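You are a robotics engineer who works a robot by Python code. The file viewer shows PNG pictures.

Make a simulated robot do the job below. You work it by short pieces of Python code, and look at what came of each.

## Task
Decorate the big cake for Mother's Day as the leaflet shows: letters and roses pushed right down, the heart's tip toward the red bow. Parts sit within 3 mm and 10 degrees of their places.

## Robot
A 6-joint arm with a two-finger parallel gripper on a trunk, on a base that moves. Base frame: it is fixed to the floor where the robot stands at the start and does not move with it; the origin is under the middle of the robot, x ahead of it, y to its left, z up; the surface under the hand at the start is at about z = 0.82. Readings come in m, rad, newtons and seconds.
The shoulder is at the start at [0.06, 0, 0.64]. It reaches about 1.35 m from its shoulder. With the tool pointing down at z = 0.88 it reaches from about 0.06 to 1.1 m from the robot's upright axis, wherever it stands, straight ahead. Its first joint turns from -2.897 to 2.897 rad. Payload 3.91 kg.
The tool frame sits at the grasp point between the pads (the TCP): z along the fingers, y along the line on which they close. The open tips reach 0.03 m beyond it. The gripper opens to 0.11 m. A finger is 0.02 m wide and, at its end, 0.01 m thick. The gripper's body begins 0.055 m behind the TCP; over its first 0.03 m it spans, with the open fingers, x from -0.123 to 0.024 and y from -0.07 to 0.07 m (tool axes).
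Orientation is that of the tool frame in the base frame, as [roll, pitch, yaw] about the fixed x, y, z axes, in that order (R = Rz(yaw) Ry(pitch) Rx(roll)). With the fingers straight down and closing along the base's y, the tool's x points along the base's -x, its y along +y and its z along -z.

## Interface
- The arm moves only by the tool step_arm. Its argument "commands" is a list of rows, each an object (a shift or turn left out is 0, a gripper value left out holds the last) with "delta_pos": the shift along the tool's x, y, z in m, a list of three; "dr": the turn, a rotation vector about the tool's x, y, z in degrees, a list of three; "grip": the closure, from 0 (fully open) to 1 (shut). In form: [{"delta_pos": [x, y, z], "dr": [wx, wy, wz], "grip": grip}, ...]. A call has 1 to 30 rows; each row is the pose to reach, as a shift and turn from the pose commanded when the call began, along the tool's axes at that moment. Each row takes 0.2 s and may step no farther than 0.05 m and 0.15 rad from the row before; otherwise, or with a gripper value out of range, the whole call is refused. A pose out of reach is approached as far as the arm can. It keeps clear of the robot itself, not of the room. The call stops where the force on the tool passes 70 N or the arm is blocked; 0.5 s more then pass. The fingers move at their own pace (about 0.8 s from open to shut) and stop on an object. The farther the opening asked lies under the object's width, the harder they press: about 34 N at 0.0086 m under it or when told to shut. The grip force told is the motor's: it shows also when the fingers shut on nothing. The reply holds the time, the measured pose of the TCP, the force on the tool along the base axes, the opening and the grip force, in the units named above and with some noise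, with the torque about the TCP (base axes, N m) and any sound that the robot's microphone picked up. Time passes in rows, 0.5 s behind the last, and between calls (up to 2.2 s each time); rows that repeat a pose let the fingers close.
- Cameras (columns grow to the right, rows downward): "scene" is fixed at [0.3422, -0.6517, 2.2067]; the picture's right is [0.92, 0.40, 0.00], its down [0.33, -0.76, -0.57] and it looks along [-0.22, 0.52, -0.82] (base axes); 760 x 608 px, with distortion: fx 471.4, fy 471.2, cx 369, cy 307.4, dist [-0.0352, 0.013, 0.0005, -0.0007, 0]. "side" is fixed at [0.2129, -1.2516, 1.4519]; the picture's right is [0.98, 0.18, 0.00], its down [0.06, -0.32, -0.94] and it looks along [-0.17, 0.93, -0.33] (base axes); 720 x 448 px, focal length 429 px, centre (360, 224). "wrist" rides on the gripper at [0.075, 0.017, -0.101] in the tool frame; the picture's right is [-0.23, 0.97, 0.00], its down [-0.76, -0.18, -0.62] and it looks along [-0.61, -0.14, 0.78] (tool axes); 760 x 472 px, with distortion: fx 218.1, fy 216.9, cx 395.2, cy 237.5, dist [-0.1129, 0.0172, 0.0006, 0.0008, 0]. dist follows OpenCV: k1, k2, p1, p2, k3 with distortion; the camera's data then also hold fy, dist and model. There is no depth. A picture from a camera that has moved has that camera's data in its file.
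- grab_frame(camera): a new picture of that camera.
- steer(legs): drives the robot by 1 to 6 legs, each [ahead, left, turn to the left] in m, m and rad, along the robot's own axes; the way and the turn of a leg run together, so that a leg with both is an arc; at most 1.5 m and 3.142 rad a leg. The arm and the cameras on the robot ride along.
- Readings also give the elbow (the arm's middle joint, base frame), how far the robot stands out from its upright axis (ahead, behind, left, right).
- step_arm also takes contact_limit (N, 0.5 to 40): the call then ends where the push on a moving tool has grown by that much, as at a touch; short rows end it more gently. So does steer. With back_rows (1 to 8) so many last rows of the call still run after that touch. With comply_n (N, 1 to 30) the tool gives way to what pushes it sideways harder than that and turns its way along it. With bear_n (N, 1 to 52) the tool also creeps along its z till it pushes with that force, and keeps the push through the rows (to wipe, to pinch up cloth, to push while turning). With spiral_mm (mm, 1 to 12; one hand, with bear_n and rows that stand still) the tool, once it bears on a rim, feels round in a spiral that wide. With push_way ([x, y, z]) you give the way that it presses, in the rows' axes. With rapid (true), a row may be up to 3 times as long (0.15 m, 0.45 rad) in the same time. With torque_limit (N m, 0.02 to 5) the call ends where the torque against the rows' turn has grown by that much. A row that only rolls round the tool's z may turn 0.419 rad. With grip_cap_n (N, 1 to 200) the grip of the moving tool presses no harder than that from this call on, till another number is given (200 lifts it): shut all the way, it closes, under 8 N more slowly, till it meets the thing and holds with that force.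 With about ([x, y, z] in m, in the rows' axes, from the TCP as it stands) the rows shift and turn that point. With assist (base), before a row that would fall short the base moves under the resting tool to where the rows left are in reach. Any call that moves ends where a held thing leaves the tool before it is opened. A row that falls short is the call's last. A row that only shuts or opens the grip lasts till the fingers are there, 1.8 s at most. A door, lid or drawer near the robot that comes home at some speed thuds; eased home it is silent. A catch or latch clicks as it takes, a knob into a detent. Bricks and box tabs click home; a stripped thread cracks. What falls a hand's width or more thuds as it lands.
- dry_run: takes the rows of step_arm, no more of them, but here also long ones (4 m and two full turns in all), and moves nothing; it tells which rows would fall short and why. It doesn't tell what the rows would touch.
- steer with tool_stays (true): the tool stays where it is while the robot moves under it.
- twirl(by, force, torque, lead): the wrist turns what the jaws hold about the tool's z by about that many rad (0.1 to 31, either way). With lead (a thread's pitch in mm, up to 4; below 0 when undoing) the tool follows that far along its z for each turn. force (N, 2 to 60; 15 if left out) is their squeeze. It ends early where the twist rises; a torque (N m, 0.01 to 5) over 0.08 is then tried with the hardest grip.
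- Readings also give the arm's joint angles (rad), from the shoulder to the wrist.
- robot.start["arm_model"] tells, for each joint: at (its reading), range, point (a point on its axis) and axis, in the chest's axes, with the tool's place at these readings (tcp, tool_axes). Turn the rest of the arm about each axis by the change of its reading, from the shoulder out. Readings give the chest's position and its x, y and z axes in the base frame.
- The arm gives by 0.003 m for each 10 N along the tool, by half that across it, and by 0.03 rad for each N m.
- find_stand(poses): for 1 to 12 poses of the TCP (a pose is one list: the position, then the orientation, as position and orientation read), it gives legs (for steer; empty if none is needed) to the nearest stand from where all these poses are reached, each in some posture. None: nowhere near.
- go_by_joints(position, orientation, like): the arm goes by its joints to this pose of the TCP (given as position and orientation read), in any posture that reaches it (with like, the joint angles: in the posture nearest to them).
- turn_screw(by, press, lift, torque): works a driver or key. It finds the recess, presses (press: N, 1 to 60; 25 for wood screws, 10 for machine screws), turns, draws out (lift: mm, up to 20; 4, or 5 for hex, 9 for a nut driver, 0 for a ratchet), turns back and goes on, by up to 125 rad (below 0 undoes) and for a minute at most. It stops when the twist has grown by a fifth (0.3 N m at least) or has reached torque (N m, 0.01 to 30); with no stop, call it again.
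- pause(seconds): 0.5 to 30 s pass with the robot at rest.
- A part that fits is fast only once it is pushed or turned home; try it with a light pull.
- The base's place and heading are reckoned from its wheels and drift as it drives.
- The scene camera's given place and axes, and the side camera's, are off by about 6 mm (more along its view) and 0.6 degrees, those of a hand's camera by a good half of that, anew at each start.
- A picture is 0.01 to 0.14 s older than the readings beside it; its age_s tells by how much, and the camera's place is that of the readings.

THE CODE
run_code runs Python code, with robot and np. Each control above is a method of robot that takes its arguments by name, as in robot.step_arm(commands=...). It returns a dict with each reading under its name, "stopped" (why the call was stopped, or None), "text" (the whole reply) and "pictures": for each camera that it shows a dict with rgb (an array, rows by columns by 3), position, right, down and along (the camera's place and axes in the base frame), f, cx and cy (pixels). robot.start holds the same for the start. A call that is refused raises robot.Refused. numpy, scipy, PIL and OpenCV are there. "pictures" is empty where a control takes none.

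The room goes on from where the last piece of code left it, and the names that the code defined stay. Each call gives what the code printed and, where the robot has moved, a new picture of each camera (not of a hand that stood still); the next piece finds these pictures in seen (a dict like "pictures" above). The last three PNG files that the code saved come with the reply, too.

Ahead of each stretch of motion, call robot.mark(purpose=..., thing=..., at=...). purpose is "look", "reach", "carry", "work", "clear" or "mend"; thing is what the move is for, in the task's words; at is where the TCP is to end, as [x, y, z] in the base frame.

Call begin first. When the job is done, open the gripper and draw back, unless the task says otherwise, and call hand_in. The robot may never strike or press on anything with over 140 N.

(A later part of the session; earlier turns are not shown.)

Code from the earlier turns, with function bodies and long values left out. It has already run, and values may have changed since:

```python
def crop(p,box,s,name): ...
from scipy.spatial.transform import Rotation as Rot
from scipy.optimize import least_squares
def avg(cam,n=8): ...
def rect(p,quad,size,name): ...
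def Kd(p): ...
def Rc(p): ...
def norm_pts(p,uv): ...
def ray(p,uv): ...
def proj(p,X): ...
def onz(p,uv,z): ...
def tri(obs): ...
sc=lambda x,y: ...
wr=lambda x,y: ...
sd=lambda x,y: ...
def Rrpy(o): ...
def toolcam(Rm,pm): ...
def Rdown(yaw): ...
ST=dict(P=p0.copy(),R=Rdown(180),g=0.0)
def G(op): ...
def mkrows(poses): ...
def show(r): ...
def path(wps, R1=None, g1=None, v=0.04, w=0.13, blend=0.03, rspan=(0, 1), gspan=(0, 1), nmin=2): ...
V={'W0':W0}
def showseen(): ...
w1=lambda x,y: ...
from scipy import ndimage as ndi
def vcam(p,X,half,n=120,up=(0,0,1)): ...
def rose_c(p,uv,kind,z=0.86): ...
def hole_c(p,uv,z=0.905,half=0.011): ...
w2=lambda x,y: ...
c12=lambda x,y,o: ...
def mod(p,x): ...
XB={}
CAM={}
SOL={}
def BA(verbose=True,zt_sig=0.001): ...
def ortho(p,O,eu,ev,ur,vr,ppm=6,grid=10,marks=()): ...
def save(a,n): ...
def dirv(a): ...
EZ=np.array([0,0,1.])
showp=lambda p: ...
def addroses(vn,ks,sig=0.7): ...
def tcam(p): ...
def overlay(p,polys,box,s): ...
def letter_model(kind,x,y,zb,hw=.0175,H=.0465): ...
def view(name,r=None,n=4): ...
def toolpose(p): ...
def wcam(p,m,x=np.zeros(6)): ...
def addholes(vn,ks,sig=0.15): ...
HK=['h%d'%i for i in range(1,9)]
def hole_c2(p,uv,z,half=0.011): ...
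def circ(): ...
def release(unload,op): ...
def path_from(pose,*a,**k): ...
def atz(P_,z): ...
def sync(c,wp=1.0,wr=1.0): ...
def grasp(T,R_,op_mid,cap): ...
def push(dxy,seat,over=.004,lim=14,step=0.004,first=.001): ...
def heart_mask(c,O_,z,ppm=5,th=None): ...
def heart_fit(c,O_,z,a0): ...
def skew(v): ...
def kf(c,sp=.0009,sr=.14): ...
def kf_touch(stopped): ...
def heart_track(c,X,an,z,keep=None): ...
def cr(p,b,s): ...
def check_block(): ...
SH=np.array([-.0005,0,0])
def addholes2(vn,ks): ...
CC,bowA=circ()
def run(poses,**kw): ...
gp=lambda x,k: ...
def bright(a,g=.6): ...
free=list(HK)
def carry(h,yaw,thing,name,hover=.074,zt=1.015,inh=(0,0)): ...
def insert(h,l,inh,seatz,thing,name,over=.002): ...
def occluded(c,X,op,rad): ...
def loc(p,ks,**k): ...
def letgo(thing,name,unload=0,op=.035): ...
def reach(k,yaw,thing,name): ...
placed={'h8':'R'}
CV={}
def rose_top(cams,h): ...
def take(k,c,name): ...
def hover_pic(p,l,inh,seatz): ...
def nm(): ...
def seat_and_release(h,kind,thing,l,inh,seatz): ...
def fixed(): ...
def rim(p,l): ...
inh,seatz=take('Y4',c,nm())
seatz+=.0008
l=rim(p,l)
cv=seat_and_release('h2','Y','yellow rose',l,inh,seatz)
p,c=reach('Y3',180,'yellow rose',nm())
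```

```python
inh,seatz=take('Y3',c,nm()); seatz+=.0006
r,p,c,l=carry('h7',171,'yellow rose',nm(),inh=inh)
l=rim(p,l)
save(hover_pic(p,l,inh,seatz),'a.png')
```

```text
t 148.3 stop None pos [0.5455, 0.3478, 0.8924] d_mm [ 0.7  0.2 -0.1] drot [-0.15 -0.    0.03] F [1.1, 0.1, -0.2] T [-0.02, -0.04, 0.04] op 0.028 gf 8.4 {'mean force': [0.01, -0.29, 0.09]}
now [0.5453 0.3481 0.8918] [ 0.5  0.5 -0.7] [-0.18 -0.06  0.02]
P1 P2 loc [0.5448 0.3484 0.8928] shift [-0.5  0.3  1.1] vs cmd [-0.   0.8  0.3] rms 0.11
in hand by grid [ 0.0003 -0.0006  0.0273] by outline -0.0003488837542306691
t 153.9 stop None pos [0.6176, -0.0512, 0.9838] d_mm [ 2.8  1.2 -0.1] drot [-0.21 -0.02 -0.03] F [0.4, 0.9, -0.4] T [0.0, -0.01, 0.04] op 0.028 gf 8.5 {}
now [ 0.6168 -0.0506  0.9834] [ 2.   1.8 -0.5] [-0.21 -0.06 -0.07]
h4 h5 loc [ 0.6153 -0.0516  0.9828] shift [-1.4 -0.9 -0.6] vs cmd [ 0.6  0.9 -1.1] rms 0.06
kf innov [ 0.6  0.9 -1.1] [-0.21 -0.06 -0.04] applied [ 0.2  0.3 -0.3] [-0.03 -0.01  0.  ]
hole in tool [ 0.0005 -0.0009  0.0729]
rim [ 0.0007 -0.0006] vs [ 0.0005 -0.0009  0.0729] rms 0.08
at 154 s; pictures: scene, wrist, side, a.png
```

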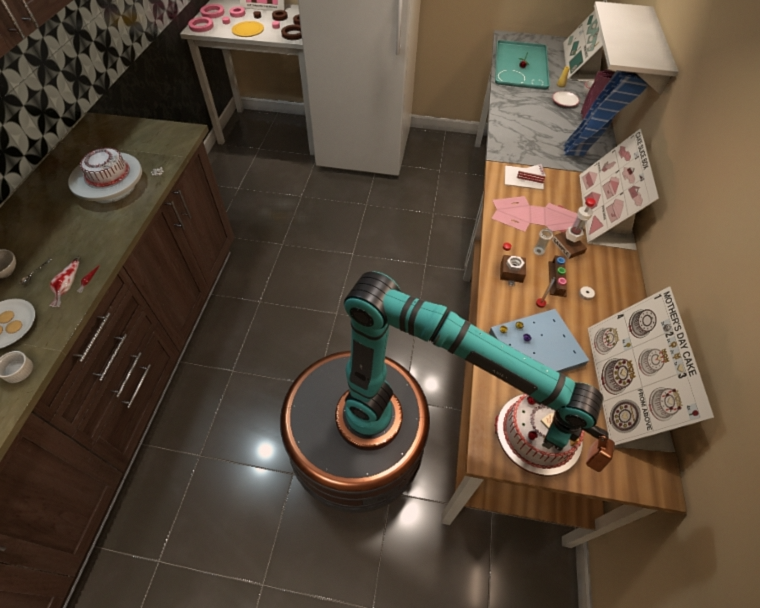

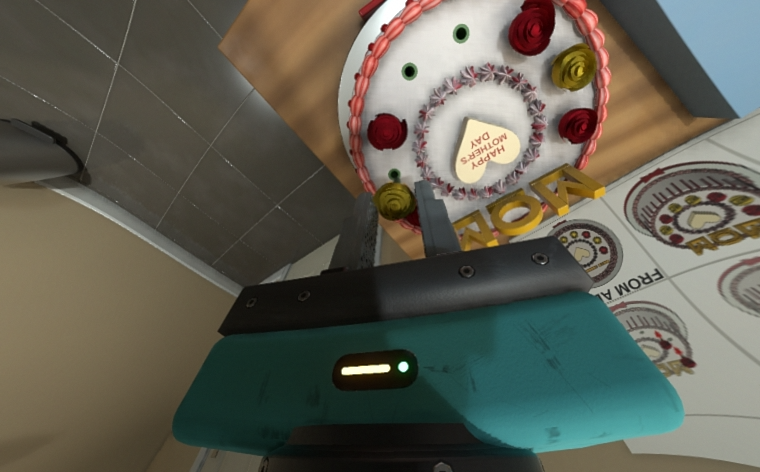

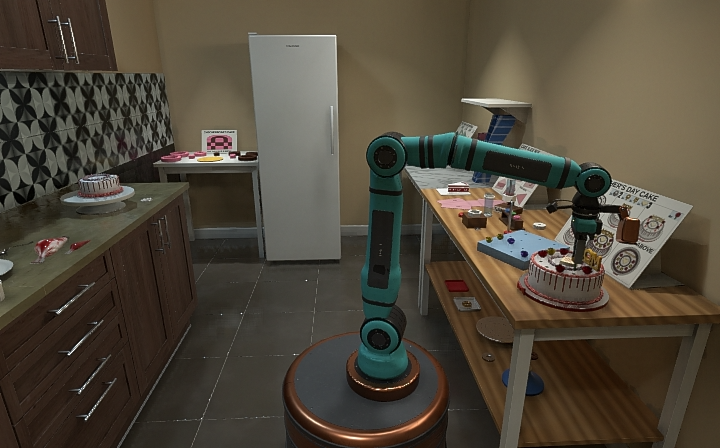

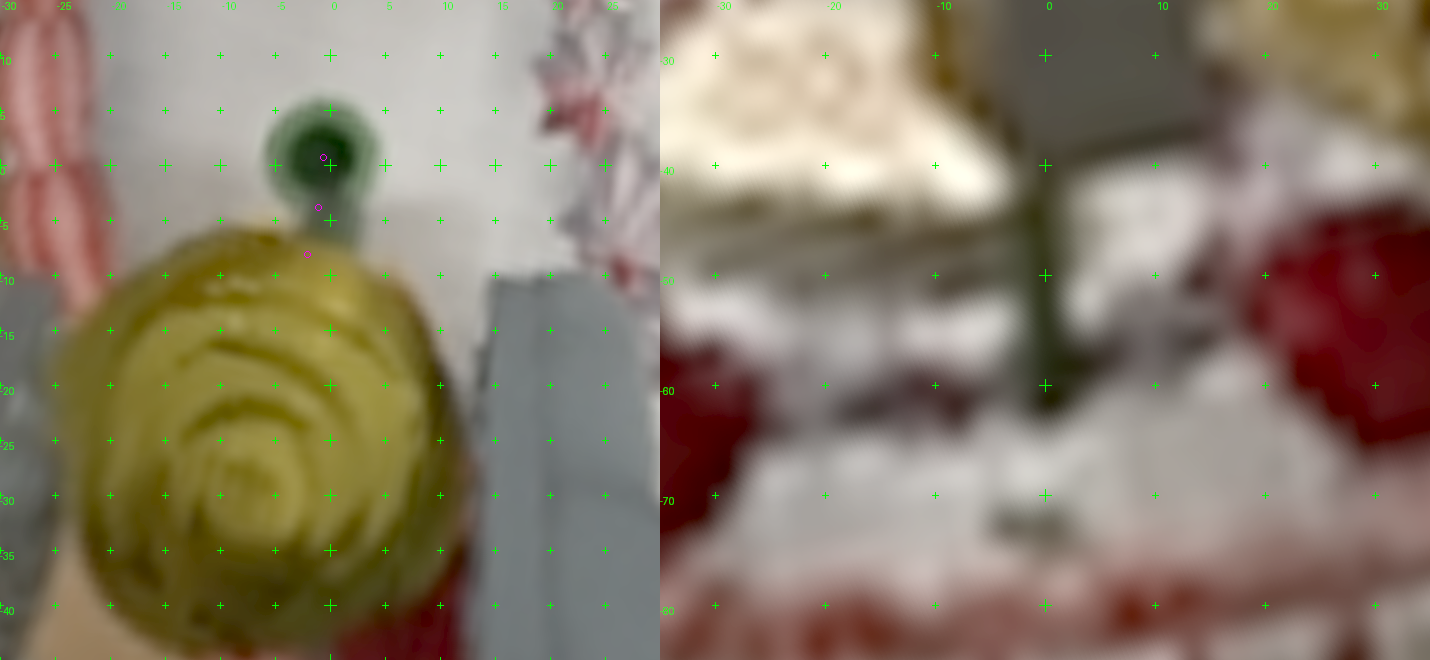

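```python
cv=seat_and_release('h7','Y','yellow rose',l,(0.0,.0013),seatz)
p,c=reach('Y2',148,'yellow rose',nm())
crop(cv,(320,0,630,270),4,'a.png')
```

```text
t 157.2 stop None pos [0.6142, -0.0534, 0.9472] d_mm [-0.   0.2 -0.2] drot [-0.18 -0.02 -0.03] F [0.0, -1.1, 2.9] T [0.0, -0.04, 0.0] op 0.028 gf 8.1 {'mean force': [0.43, -0.85, 2.78]}
now [ 0.6146 -0.0522  0.9473] [ 0.4  1.4 -0.1] [-0.13 -0.04 -0.05]
h4 h5 loc [ 0.6141 -0.0531  0.9486] shift [-0.5 -0.9  1.2] vs cmd [-0.1  0.5  1.2] rms 0.1
hole in tool [-0.0006  0.0007  0.0387]
depth vs expected mm -1.1 F 2.78
t 158.7 stop None pos [0.614, -0.0544, 0.9957] d_mm [-0.2 -0.8  0.7] drot [-0.17  0.1  -0.03] F [0.5, -0.7, 0.1] T [0.0, -0.04, -0.03] op 0.0349 gf 0.1 {}
now [ 0.614  -0.0531  0.9954] [-0.3  0.4  0.4] [-0.07  0.05 -0.03]
h4 h5 loc [ 0.6136 -0.054   0.9941] shift [-0.3 -0.9 -1.3] vs cmd [-0.6 -0.5 -0.9] rms 0.08
kf innov [-0.6 -0.5 -0.9] [-0.07  0.05  0.  ] applied [-0.3 -0.3 -0.7] [-0.02  0.02 -0.  ]
t 162.8 stop None pos [0.4664, 0.3509, 0.9167] d_mm [ 1.9  2.4 -0.8] drot [0.06 0.16 0.28] F [-0.6, 0.2, -0.4] T [-0.03, -0.02, 0.0] op 0.044 gf 0.1 {}
now [0.4661 0.3506 0.9173] [ 1.6  2.1 -0.2] [0.09 0.13 0.22]
Y1 Y2 P1 loc [0.4653 0.351  0.9184] shift [-0.8  0.3  1. ] vs cmd [0.8 2.5 0.9] rms 0.22
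kf innov [0.8 2.5 0.9] [0.09 0.13 0.22] applied [0.3 1.  0.6] [0.05 0.04 0.02]
rose Y2 [0.465  0.3481 0.8654] [ 0.3 -0.   0. ] 0.025288899093713003
at 163 s; pictures: scene, wrist, side, a.png
```

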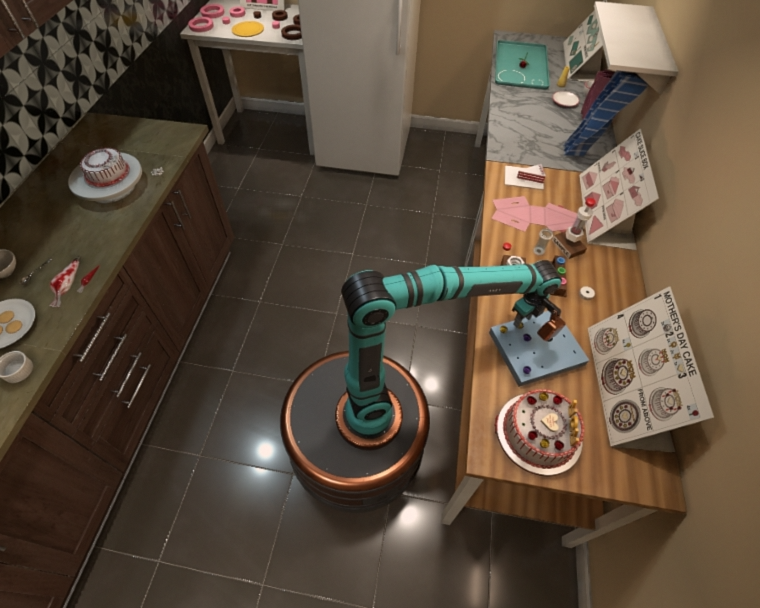

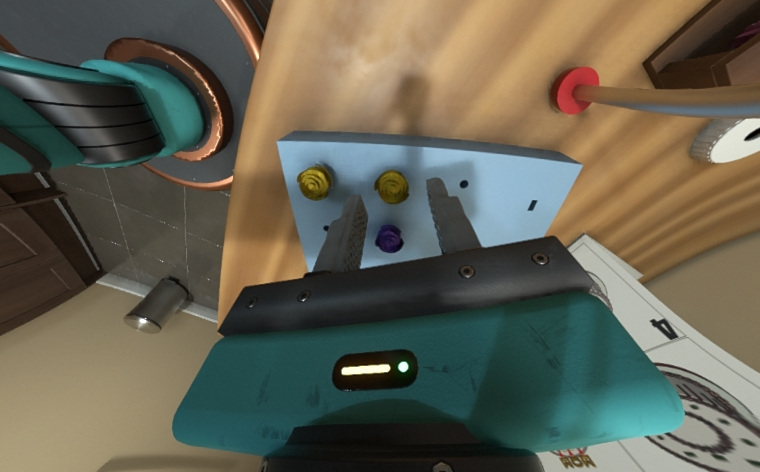

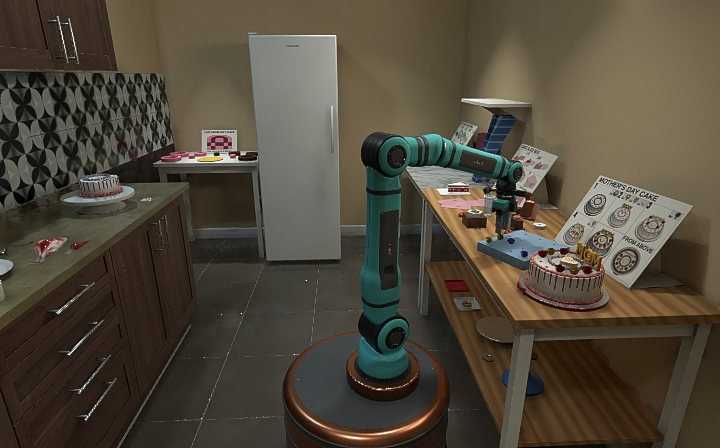

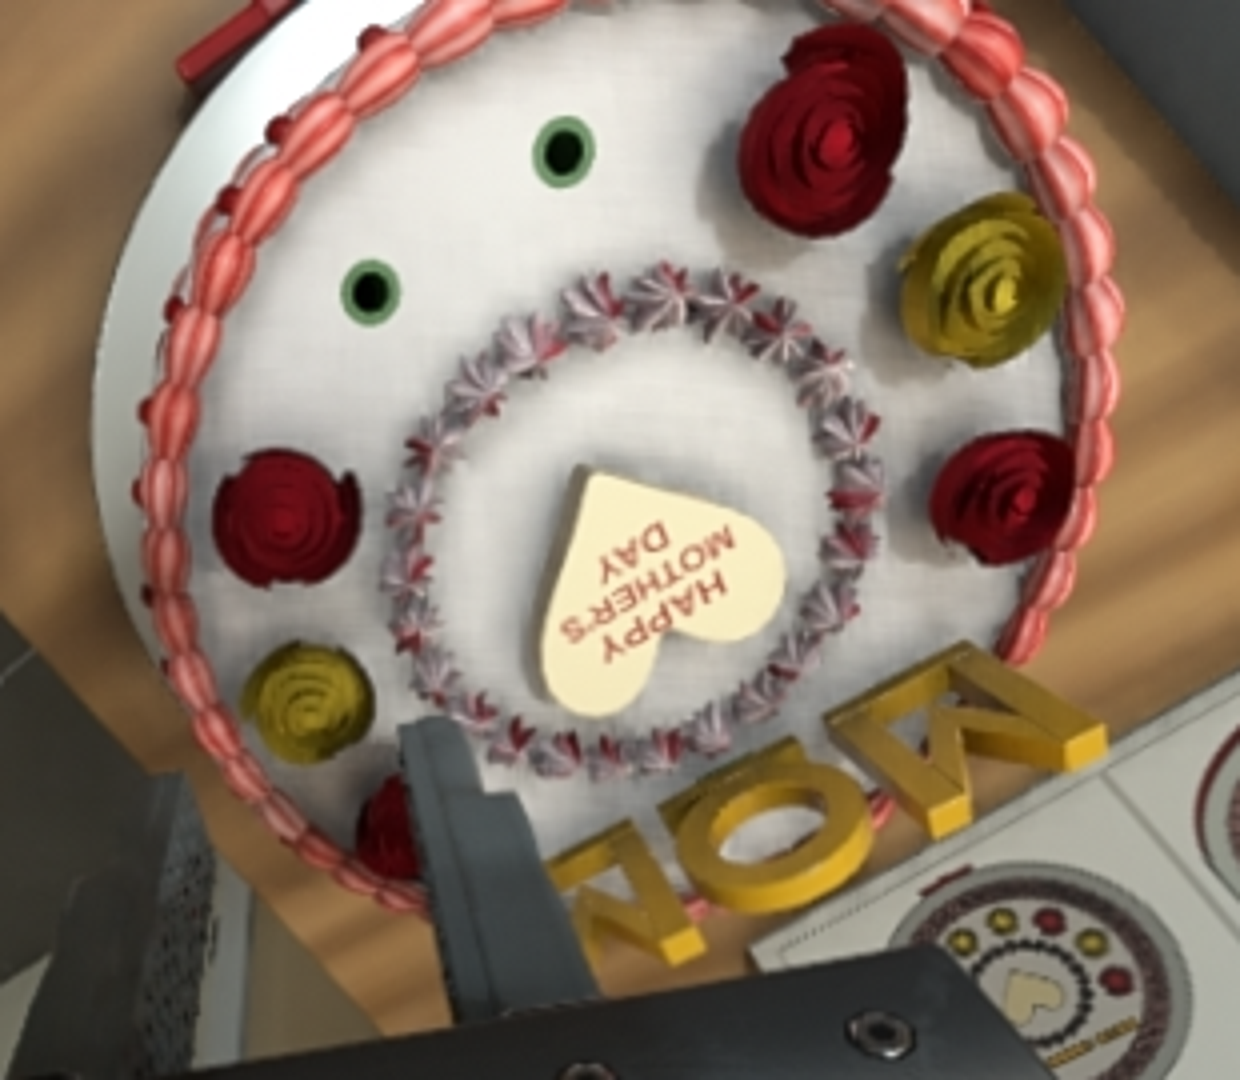

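```python
inh,seatz=take('Y2',c,nm()); seatz+=.0004
r,p,c,l=carry('h5',124,'yellow rose',nm(),inh=inh)
l=rim(p,l)
save(hover_pic(p,l,inh,seatz),'a.png')
```

```text
t 165.7 stop None pos [0.466, 0.3483, 0.8923] d_mm [ 1.8  0.5 -0.2] drot [0.03 0.12 0.28] F [-0.8, 0.2, -0.5] T [0.02, -0.02, 0.0] op 0.0274 gf 5.9 {'mean force': [-0.02, -0.01, 0.05]}
now [0.4657 0.3485 0.8922] [ 1.5  0.7 -0.3] [-0.    0.06  0.22]
Y1 loc [0.4649 0.3486 0.8921] shift [-0.8  0.1 -0.1] vs cmd [ 0.7  0.8 -0.4] rms 0.04
in hand by grid [ 0.0003 -0.0002  0.0266] by outline -0.0011063889689718548
t 170.6 stop None pos [0.5486, -0.0144, 0.9843] d_mm [-0.8 -0.1  0.4] drot [-0.04 -0.14  0.16] F [-0.3, 0.3, 0.0] T [0.01, -0.02, 0.0] op 0.0274 gf 5.4 {}
now [ 0.5488 -0.0142  0.9841] [-0.7  0.2  0.3] [-0.02 -0.17  0.13]
h4 loc [ 0.5484 -0.0145  0.9842] shift [-0.4 -0.4  0. ] vs cmd [-1.  -0.2  0.3] rms 0.0
kf innov [-1.  -0.2  0.3] [-0.02 -0.17  0.13] applied [-0.3 -0.1  0.1] [-0.   -0.04  0.02]
hole in tool [-0.0007  0.0006  0.0743]
rim [-0.0004  0.0002] vs [-0.0007  0.0006  0.0743] rms 0.09
at 171 s; pictures: scene, wrist, side, a.png
```

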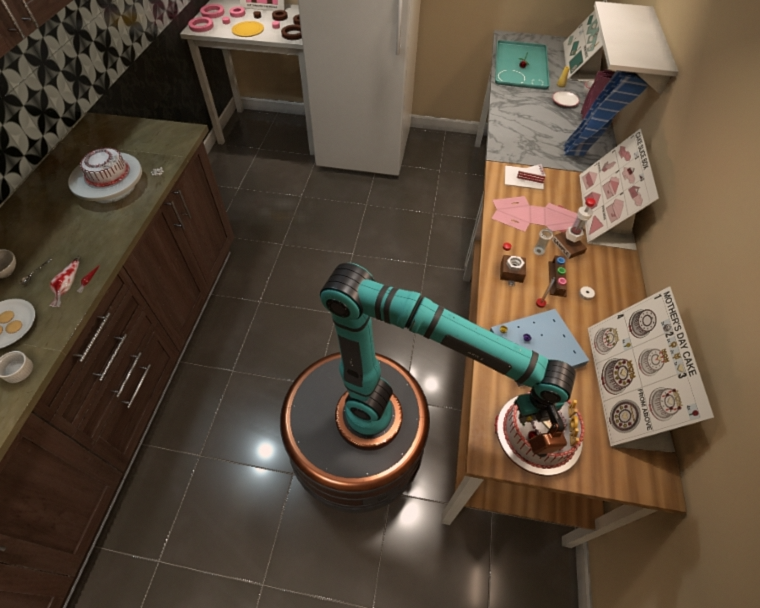

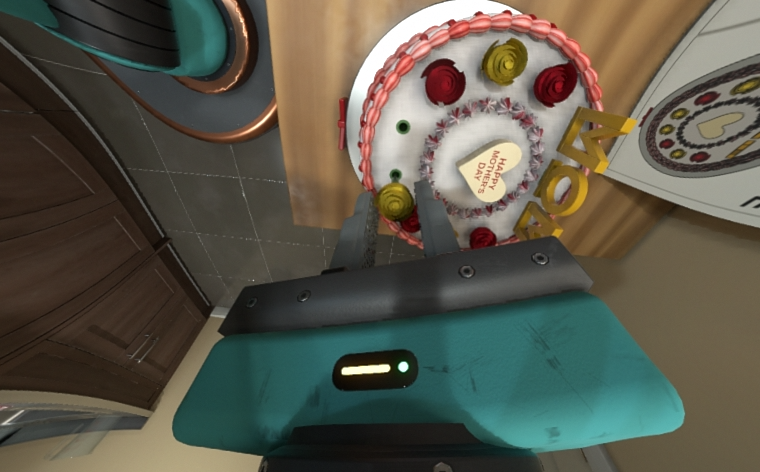

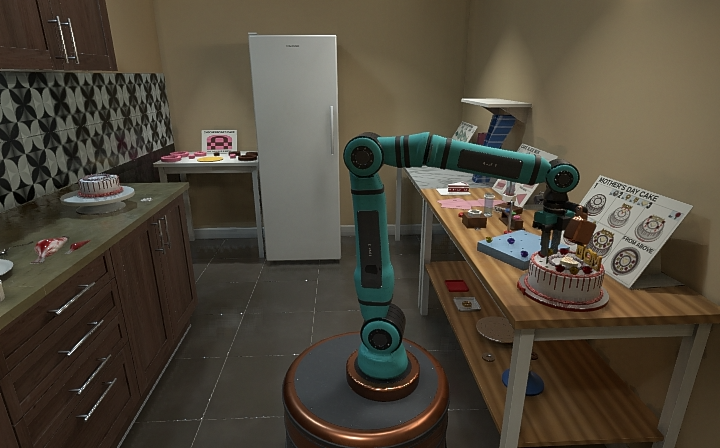

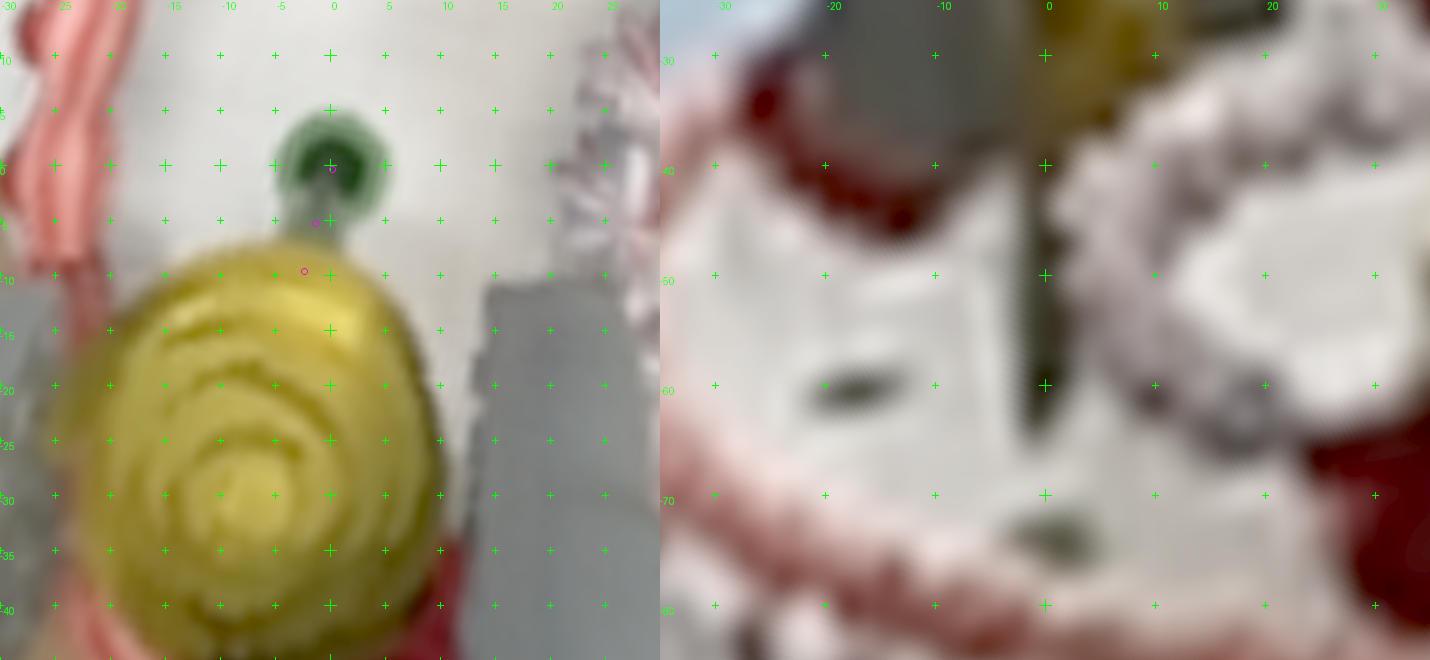

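```python
cv=seat_and_release('h5','Y','yellow rose',l,(0.0006,-.0003),seatz)
p,c=reach('Y1',112,'yellow rose',nm())
crop(cv,(320,0,650,270),4,'a.png')
```

```text
t 173.9 stop None pos [0.5503, -0.0157, 0.945] d_mm [ 0.4 -0.8 -0.5] drot [-0.01  0.07  0.14] F [-3.4, -0.9, 5.3] T [0.02, 0.12, 0.04] op 0.0274 gf 5.5 {'mean force': [-2.16, -0.08, 5.44]}
now [ 0.551  -0.015   0.9454] [ 1.1 -0.1 -0.2] [-0.03  0.04  0.15]
h4 loc [ 0.5508 -0.0155  0.9454] shift [-0.3 -0.5  0.1] vs cmd [ 0.8 -0.7 -0.1] rms 0.0
hole in tool [ 0.0013 -0.0006  0.0355]
depth vs expected mm -3.3 F 5.44
Traceback (most recent call last):
  File "code56", line 2, in <module>
    cv=seat_and_release('h5','Y','yellow rose',l,(0.0006,-.0003),seatz)
  File "code44", line 7, in seat_and_release
    assert abs(l[2]-seatz)<.0022 and (r['stopped'] or F>1.5 or r['force'][2]>2.5),'not seated'
           ^^^^^^^^^^^^^^^^^^^^^^^^^^^^^^^^^^^^^^^^^^^^^^^^^^^^^^^^^^^^^^^^^^^^^^
AssertionError: not seated
at 175 s; pictures: scene, wrist, side
```

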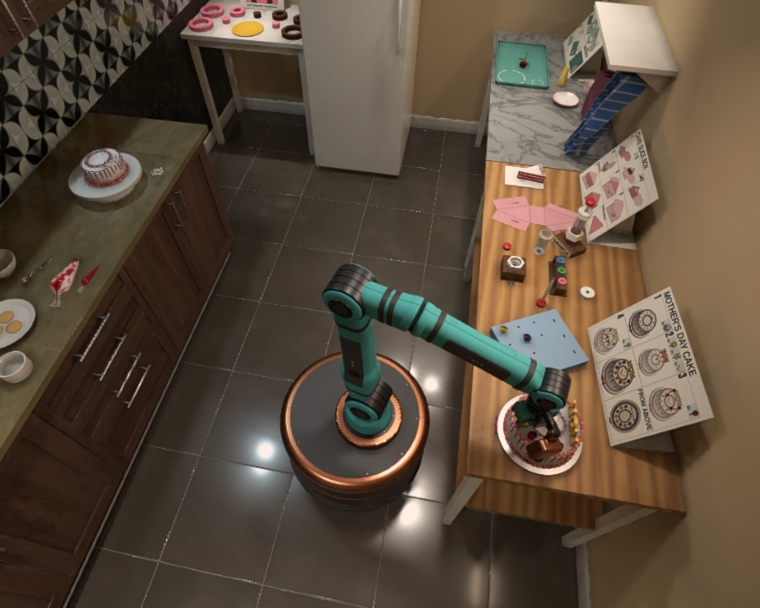

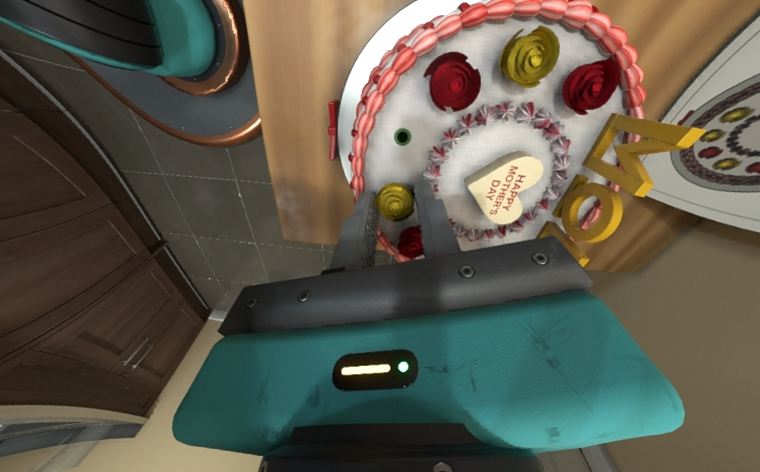

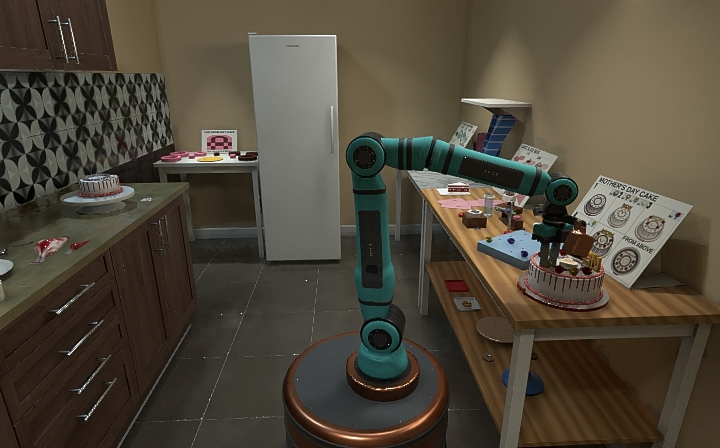

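```python
free.remove('h5'); placed['h5']='Y'
n=nm(); cv=CV[n]=letgo('yellow rose',n,unload=.002)
p,c=reach('Y1',112,'yellow rose',nm())
crop(cv,(320,0,650,270),4,'a.png')
```

```text
t 177.2 stop None pos [0.5498, -0.0162, 0.9943] d_mm [-0.1 -1.3 -0.7] drot [-0.01  0.07  0.14] F [-0.3, 0.2, 0.3] T [-0.01, -0.05, 0.02] op 0.0352 gf 0.0 {}
now [ 0.5502 -0.0154  0.9948] [ 0.3 -0.5 -0.2] [-0.04  0.05  0.1 ]
h4 loc [ 0.5497 -0.0152  0.9947] shift [-0.5  0.2 -0.1] vs cmd [-0.2 -0.4 -0.3] rms 0.0
kf innov [-0.2 -0.4 -0.3] [-0.04  0.05  0.1 ] applied [-0.1 -0.2 -0.2] [-0.01  0.02  0.03]
t 181.4 stop None pos [0.4209, 0.3102, 0.9172] d_mm [ 1.2  1.  -0.3] drot [ 0.03 -0.39 -0.22] F [1.2, 0.0, 0.2] T [0.02, 0.01, -0.01] op 0.0427 gf 0.1 {}
now [0.4211 0.3102 0.9176] [1.4 1.  0.1] [ 0.03 -0.3  -0.15]
Y1 loc [0.4213 0.3104 0.9175] shift [ 0.2  0.2 -0.1] vs cmd [1.6 1.2 0. ] rms 0.0
kf innov [1.6 1.2 0. ] [ 0.03 -0.3  -0.15] applied [ 0.9  0.6 -0. ] [ 0.02 -0.09 -0.07]
rose Y1 [0.4197 0.309  0.8655] [0. 0. 0.] 0.024564393762294898
at 181 s; pictures: scene, wrist, side, a.png
```

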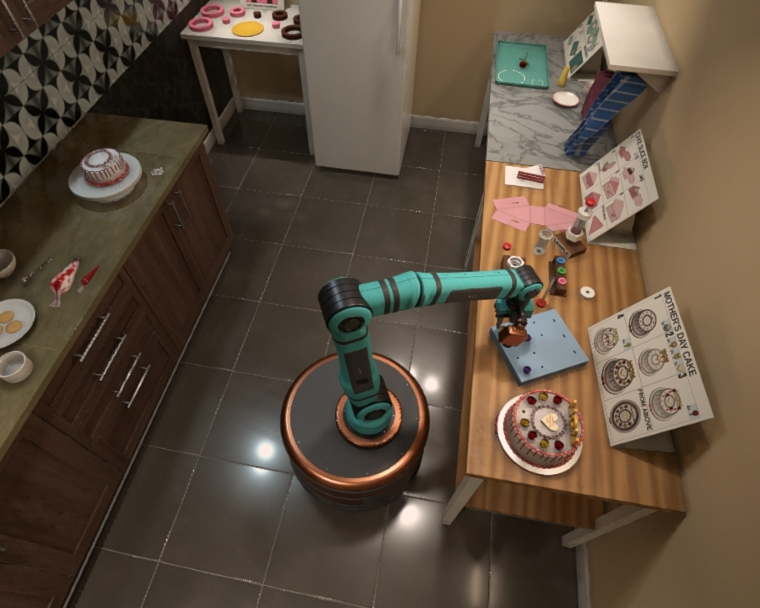

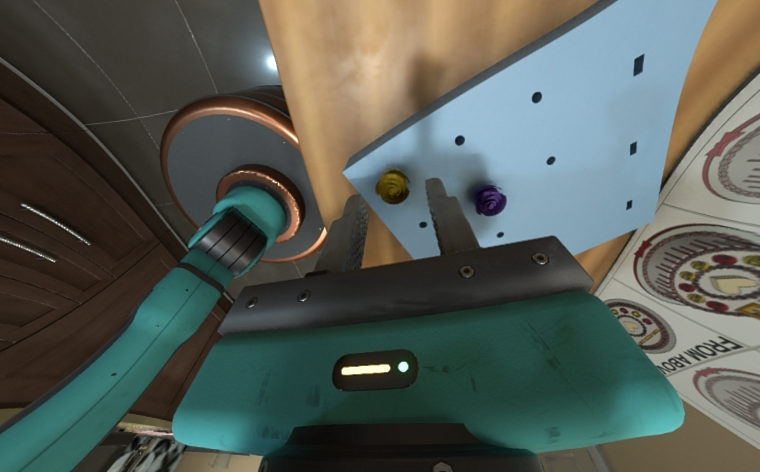

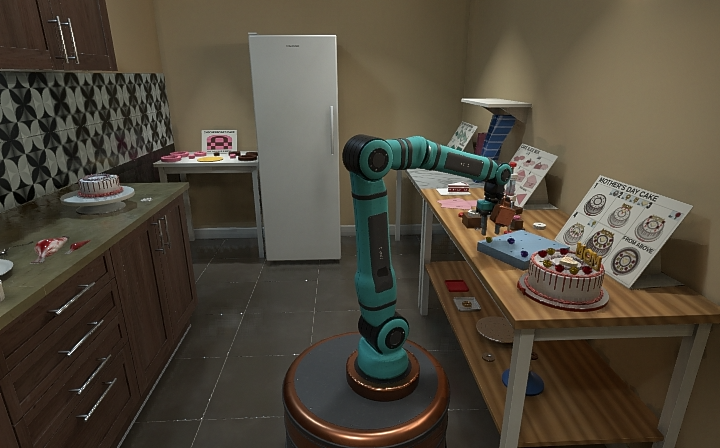

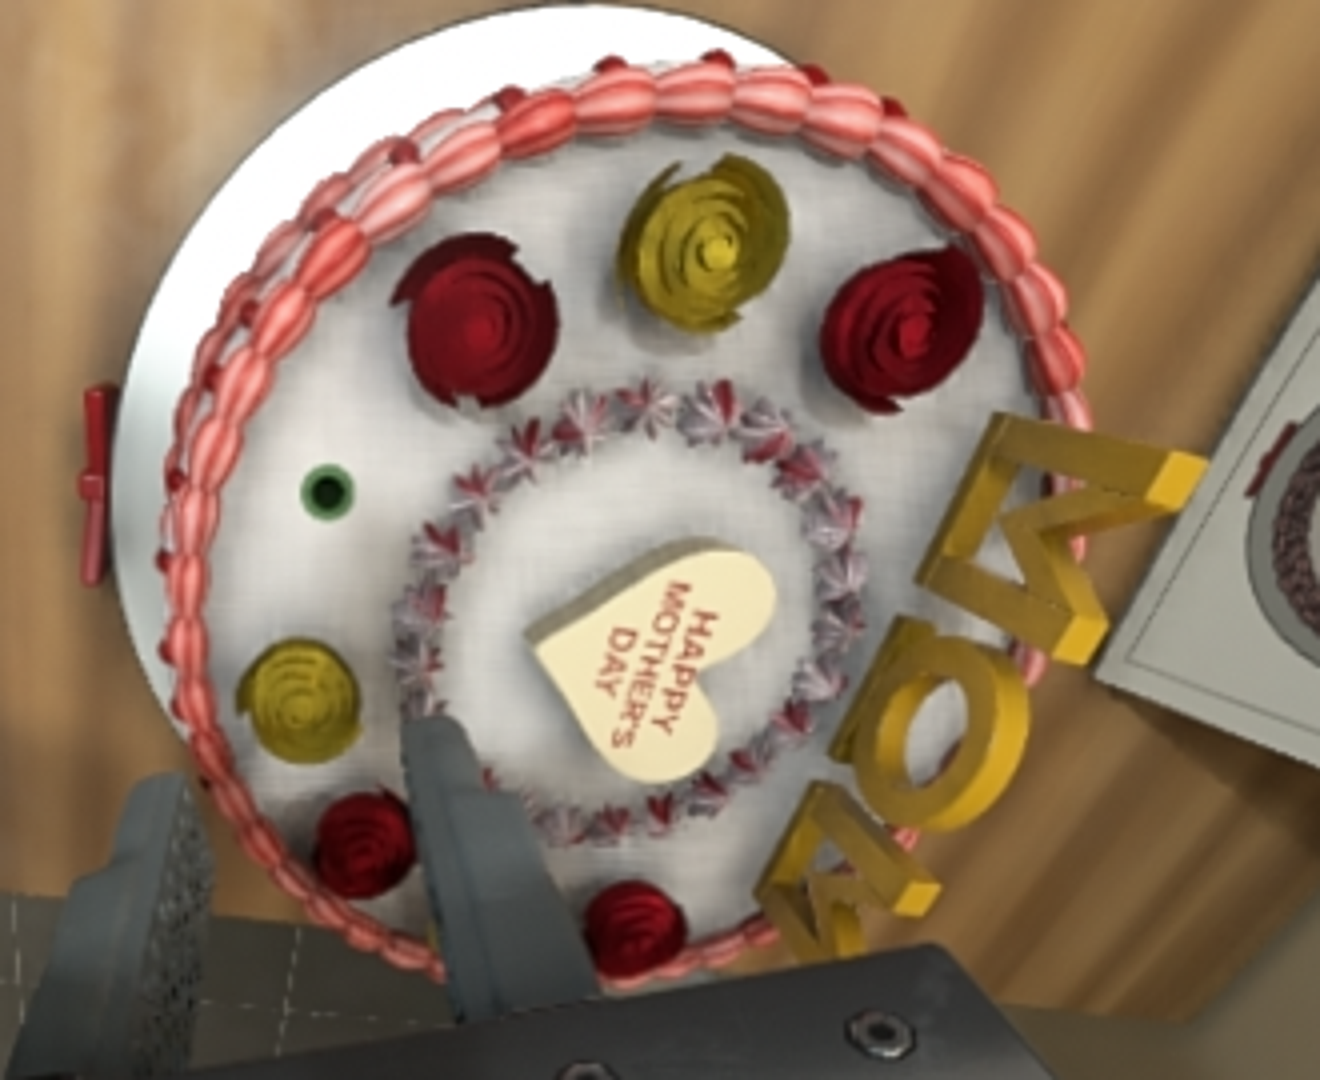

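```python
inh,seatz=take('Y1',c,nm()); seatz+=.0004
r,p,c,l=carry('h4',96,'yellow rose',nm(),inh=inh)
l=rim(p,l)
save(hover_pic(p,l,inh,seatz),'a.png')
```

```text
t 183.8 stop None pos [0.4192, 0.3096, 0.8916] d_mm [-0.1  0.7 -0.9] drot [-0.25 -0.   -0.16] F [-0.2, 0.3, 0.4] T [-0.03, 0.01, -0.03] op 0.0274 gf 8.4 {'mean force': [0.05, 0.26, -0.24]}
now [0.42   0.3104 0.8918] [ 0.7  1.6 -0.7] [-0.18  0.01 -0.1 ]
P1 loc [0.42   0.3101 0.8919] shift [-0.  -0.3  0.2] vs cmd [ 0.6  1.2 -0.6] rms 0.02
in hand by grid [-0.0007 -0.0006  0.0264] by outline -0.0017019181818181818
t 188.0 stop None pos [0.5413, 0.0219, 0.9841] d_mm [ 0.6 -2.6  0.2] drot [ 0.11  0.05 -0.2 ] F [0.7, 0.5, 0.5] T [-0.01, 0.0, -0.01] op 0.0274 gf 7.6 {}
now [0.5416 0.0221 0.9847] [ 1.  -2.4  0.8] [ 0.13  0.   -0.17]
no marks
kf innov [ 1.  -2.4  0.8] [ 0.13  0.   -0.17] applied [ 0.3 -0.8  0.3] [ 0.02 -0.   -0.03]
hole in tool [ 0.0012 -0.0009  0.0748]
rim [ 0.0006 -0.0008] vs [ 0.0012 -0.0009  0.0748] rms 0.06
at 188 s; pictures: scene, wrist, side, a.png
```

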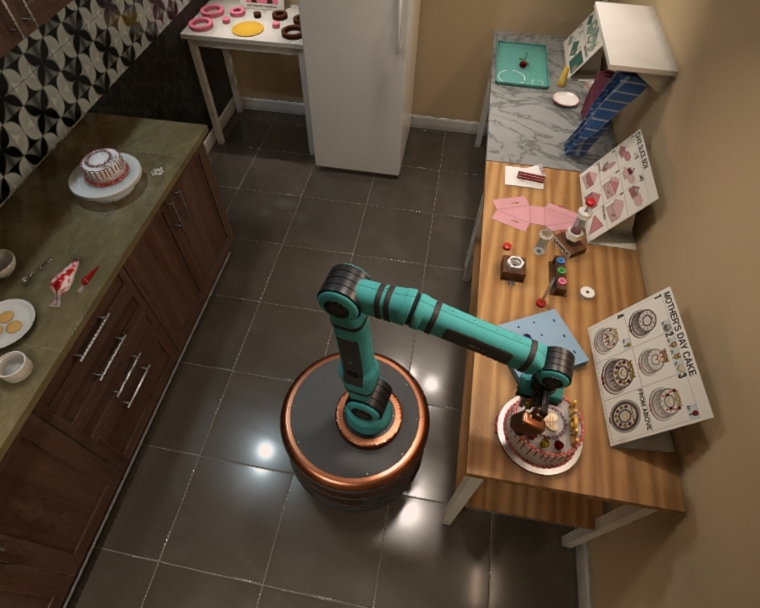

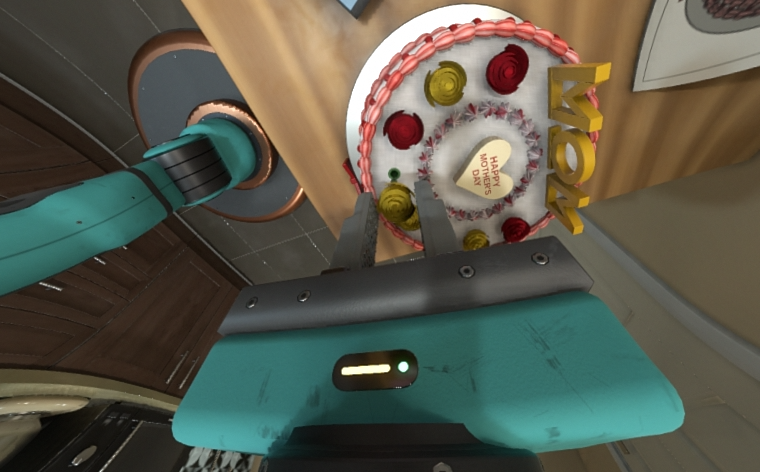

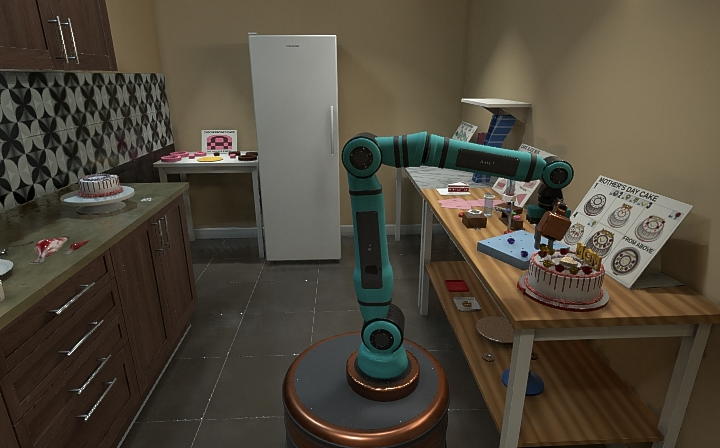

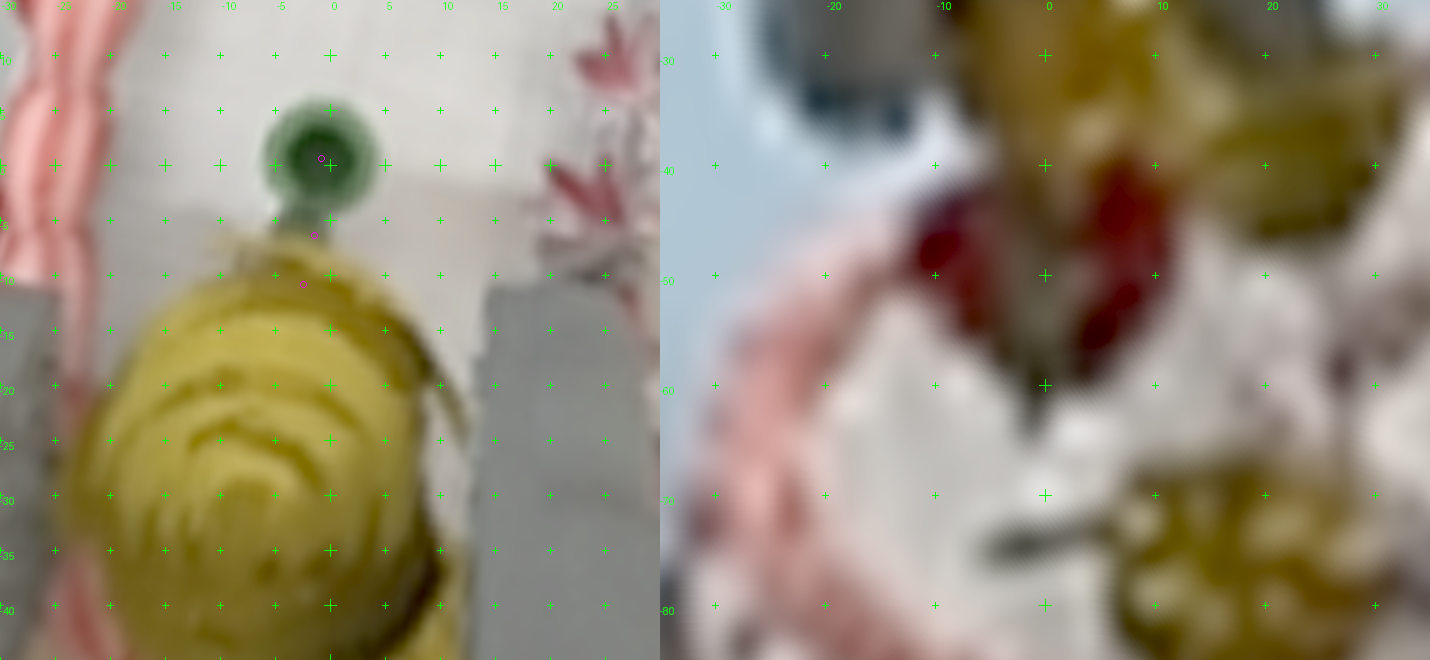

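```python
r,p,c,l=insert('h4',l,(-.0005,-.0011),seatz,'yellow rose',nm())
F=r.get('mean force',r['force'])[2]
assert -.0045<l[2]-seatz<.0015 and (r['stopped'] or F>1.5 or r['force'][2]>2.5),'not seated'
if r['stopped']: ST['R']=c['tR'].copy()
free.remove('h4'); placed['h4']='Y'
END=np.array([0.50,0.035,1.07])
robot.mark(purpose='clear',thing='yellow rose',at=END.tolist())
u=0 if r['stopped'] else .0015
ps=release(u,.035)[(0 if u else 1):]; ps+=path_from(ps[-1],[atz(ST['P'],1.02),END],None,0.0,v=.026,blend=.03,gspan=(.62,1))
r=run(ps); p=view('WF',r,8)
crop(p,(340,20,660,270),4,'a.png')
```

```text
t 191.4 stop None pos [0.5414, 0.0251, 0.9461] d_mm [0.3 0.6 1.1] drot [-0.03  0.03 -0.17] F [0.0, 0.7, 2.1] T [-0.01, -0.05, -0.01] op 0.0274 gf 7.9 {'mean force': [-1.65, -0.83, 5.71]}
now [0.5407 0.0247 0.9462] [-0.4  0.1  1.1] [ 0.01  0.04 -0.11]
no marks
hole in tool [-0.0014 -0.0003  0.0363]
t 195.5 stop None pos [0.4997, 0.0347, 1.0701] d_mm [-0.3 -0.3  0.1] drot [-0.14 -0.04 -0.22] F [-0.6, -1.1, -0.7] T [-0.01, -0.02, 0.0] op 0.1101 gf 0.0 {}
now [0.4999 0.035  1.0697] [-0.1  0.  -0.3] [-0.11 -0.06 -0.24]
at 196 s; pictures: scene, wrist, side, a.png
```

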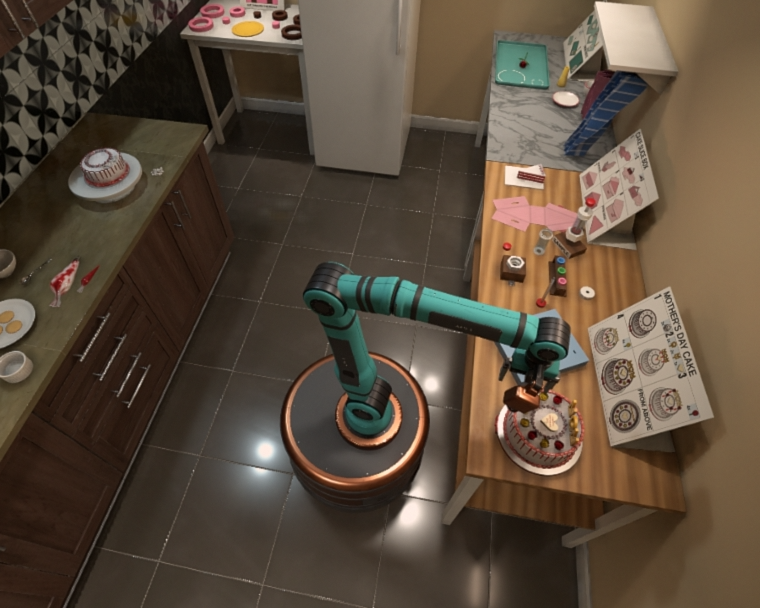

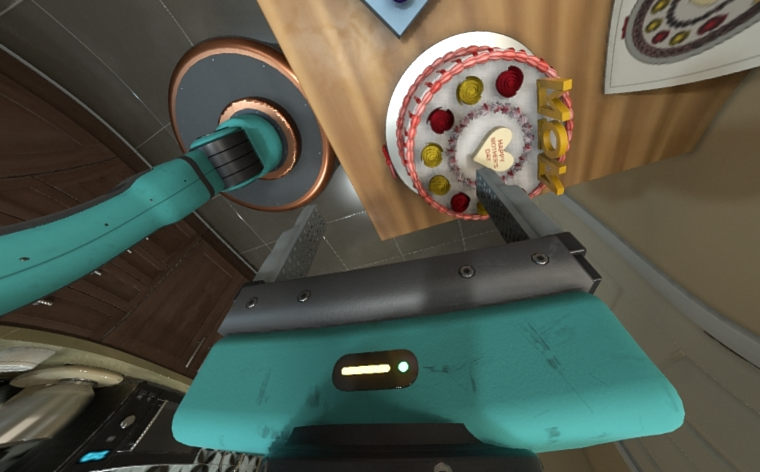

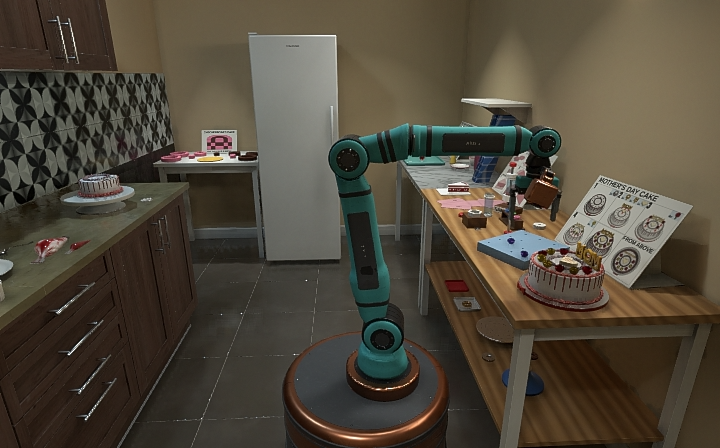

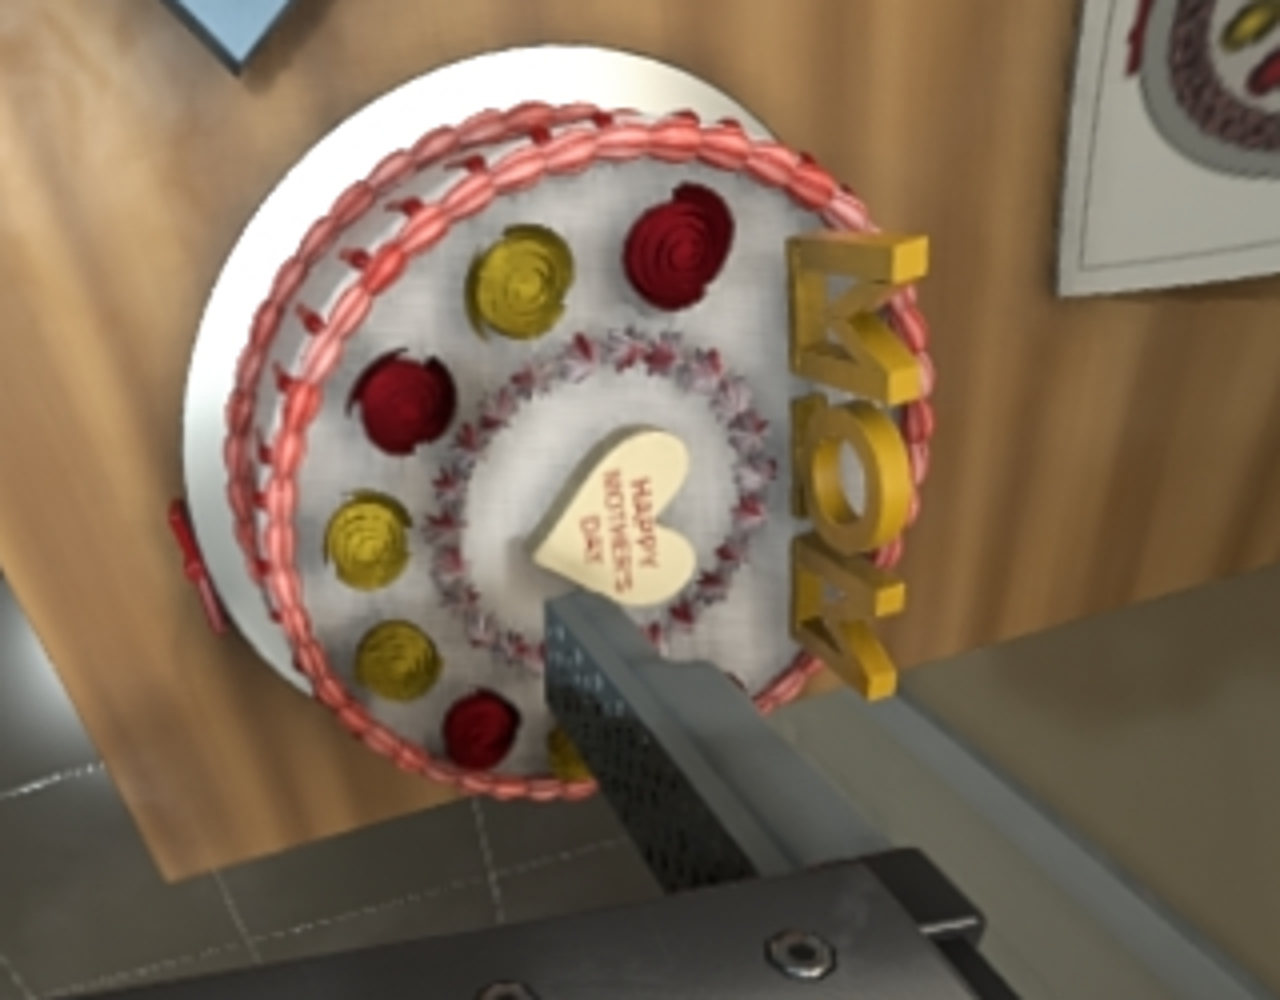

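```python
cf=wcam(V['WF'],SOL['m']); eu_,ev_=dirv(bowA+90),dirv(bowA+180)
# register the cake by its outer piping against the first close picture
ref,U,Vv=ortho(CAM['W5'],CC-SH+EZ*.003,eu_,ev_,(-110,110),(-110,110),3,0)
red=lambda a:ndi.gaussian_filter((a[...,0].astype(float)-a[...,1])/(a[...,0].astype(float)+a[...,1]+20),2)
rr=np.hypot(U,Vv); w=(rr>88)&(rr<98)&(((U<-66))|((Vv<-40)&(U<80)))
def f(x): return (red(ortho(cf,CC+EZ*.003+[x[0]/1000,x[1]/1000,0],dirv(bowA+90+x[2]),dirv(bowA+180+x[2]),(-110,110),(-110,110),3,0)[0])-red(ref))[w]
x=np.zeros(3)
for it in range(6):
    J=np.array([(f(x+d)-f(x-d))/.4 for d in np.eye(3)*.2]).T; x=x-np.linalg.lstsq(J,f(x),rcond=None)[0]
print('cake offset',x); C2=CC+[x[0]/1000,x[1]/1000,0]; b2=bowA+x[2]; eu_,ev_=dirv(b2+90),dirv(b2+180)
hh,aa=heart_track(cf,C2+ev_*.0037,b2,CC[2]+.010,lambda U,Vv:(Vv>-30)&(np.abs(U)<29)&~((U>5)&(Vv<U-32)))
print('heart box centre off (mm)',(hh-C2)@eu_*1000,(hh-C2)@ev_*1000-3.7,'angle off',aa-b2)
Rz=Rot.from_euler('z',x[2],degrees=True).as_matrix(); mv=lambda X:C2+Rz@(atz(X,CC[2])-CC)
save(ortho(cf,C2+EZ*.0105,eu_,ev_,(-100,100),(-100,100),6,marks=[mv(XB[k]) for k in HK]),'a.png')
polys=[]
for k,kind in (('s1','M'),('s2','O'),('s3','M')):
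    for Q in letter_model(kind,0,0,0,hw=.018,H=.045): polys.append(mv(XB[k])+Q@Rdown(b2-90).T)
save(overlay(cf,polys,(510,60,600,210),8),'b.png')
sF,dF=fixed()
save(np.vstack([cr(dF,(510,230,620,310),10),cr(sF,(490,385,600,480),10)]),'c.png')
```

```text
cake offset [-1.4986 -0.8945 -0.5624]
track [ 2.5963 -1.2171  0.2381] 0.10463292253449658
heart box centre off (mm) 1.7422267653768528 2.2774802530242155 angle off 0.2380929840430781
at 196 s; pictures: a.png, b.png, c.png
```

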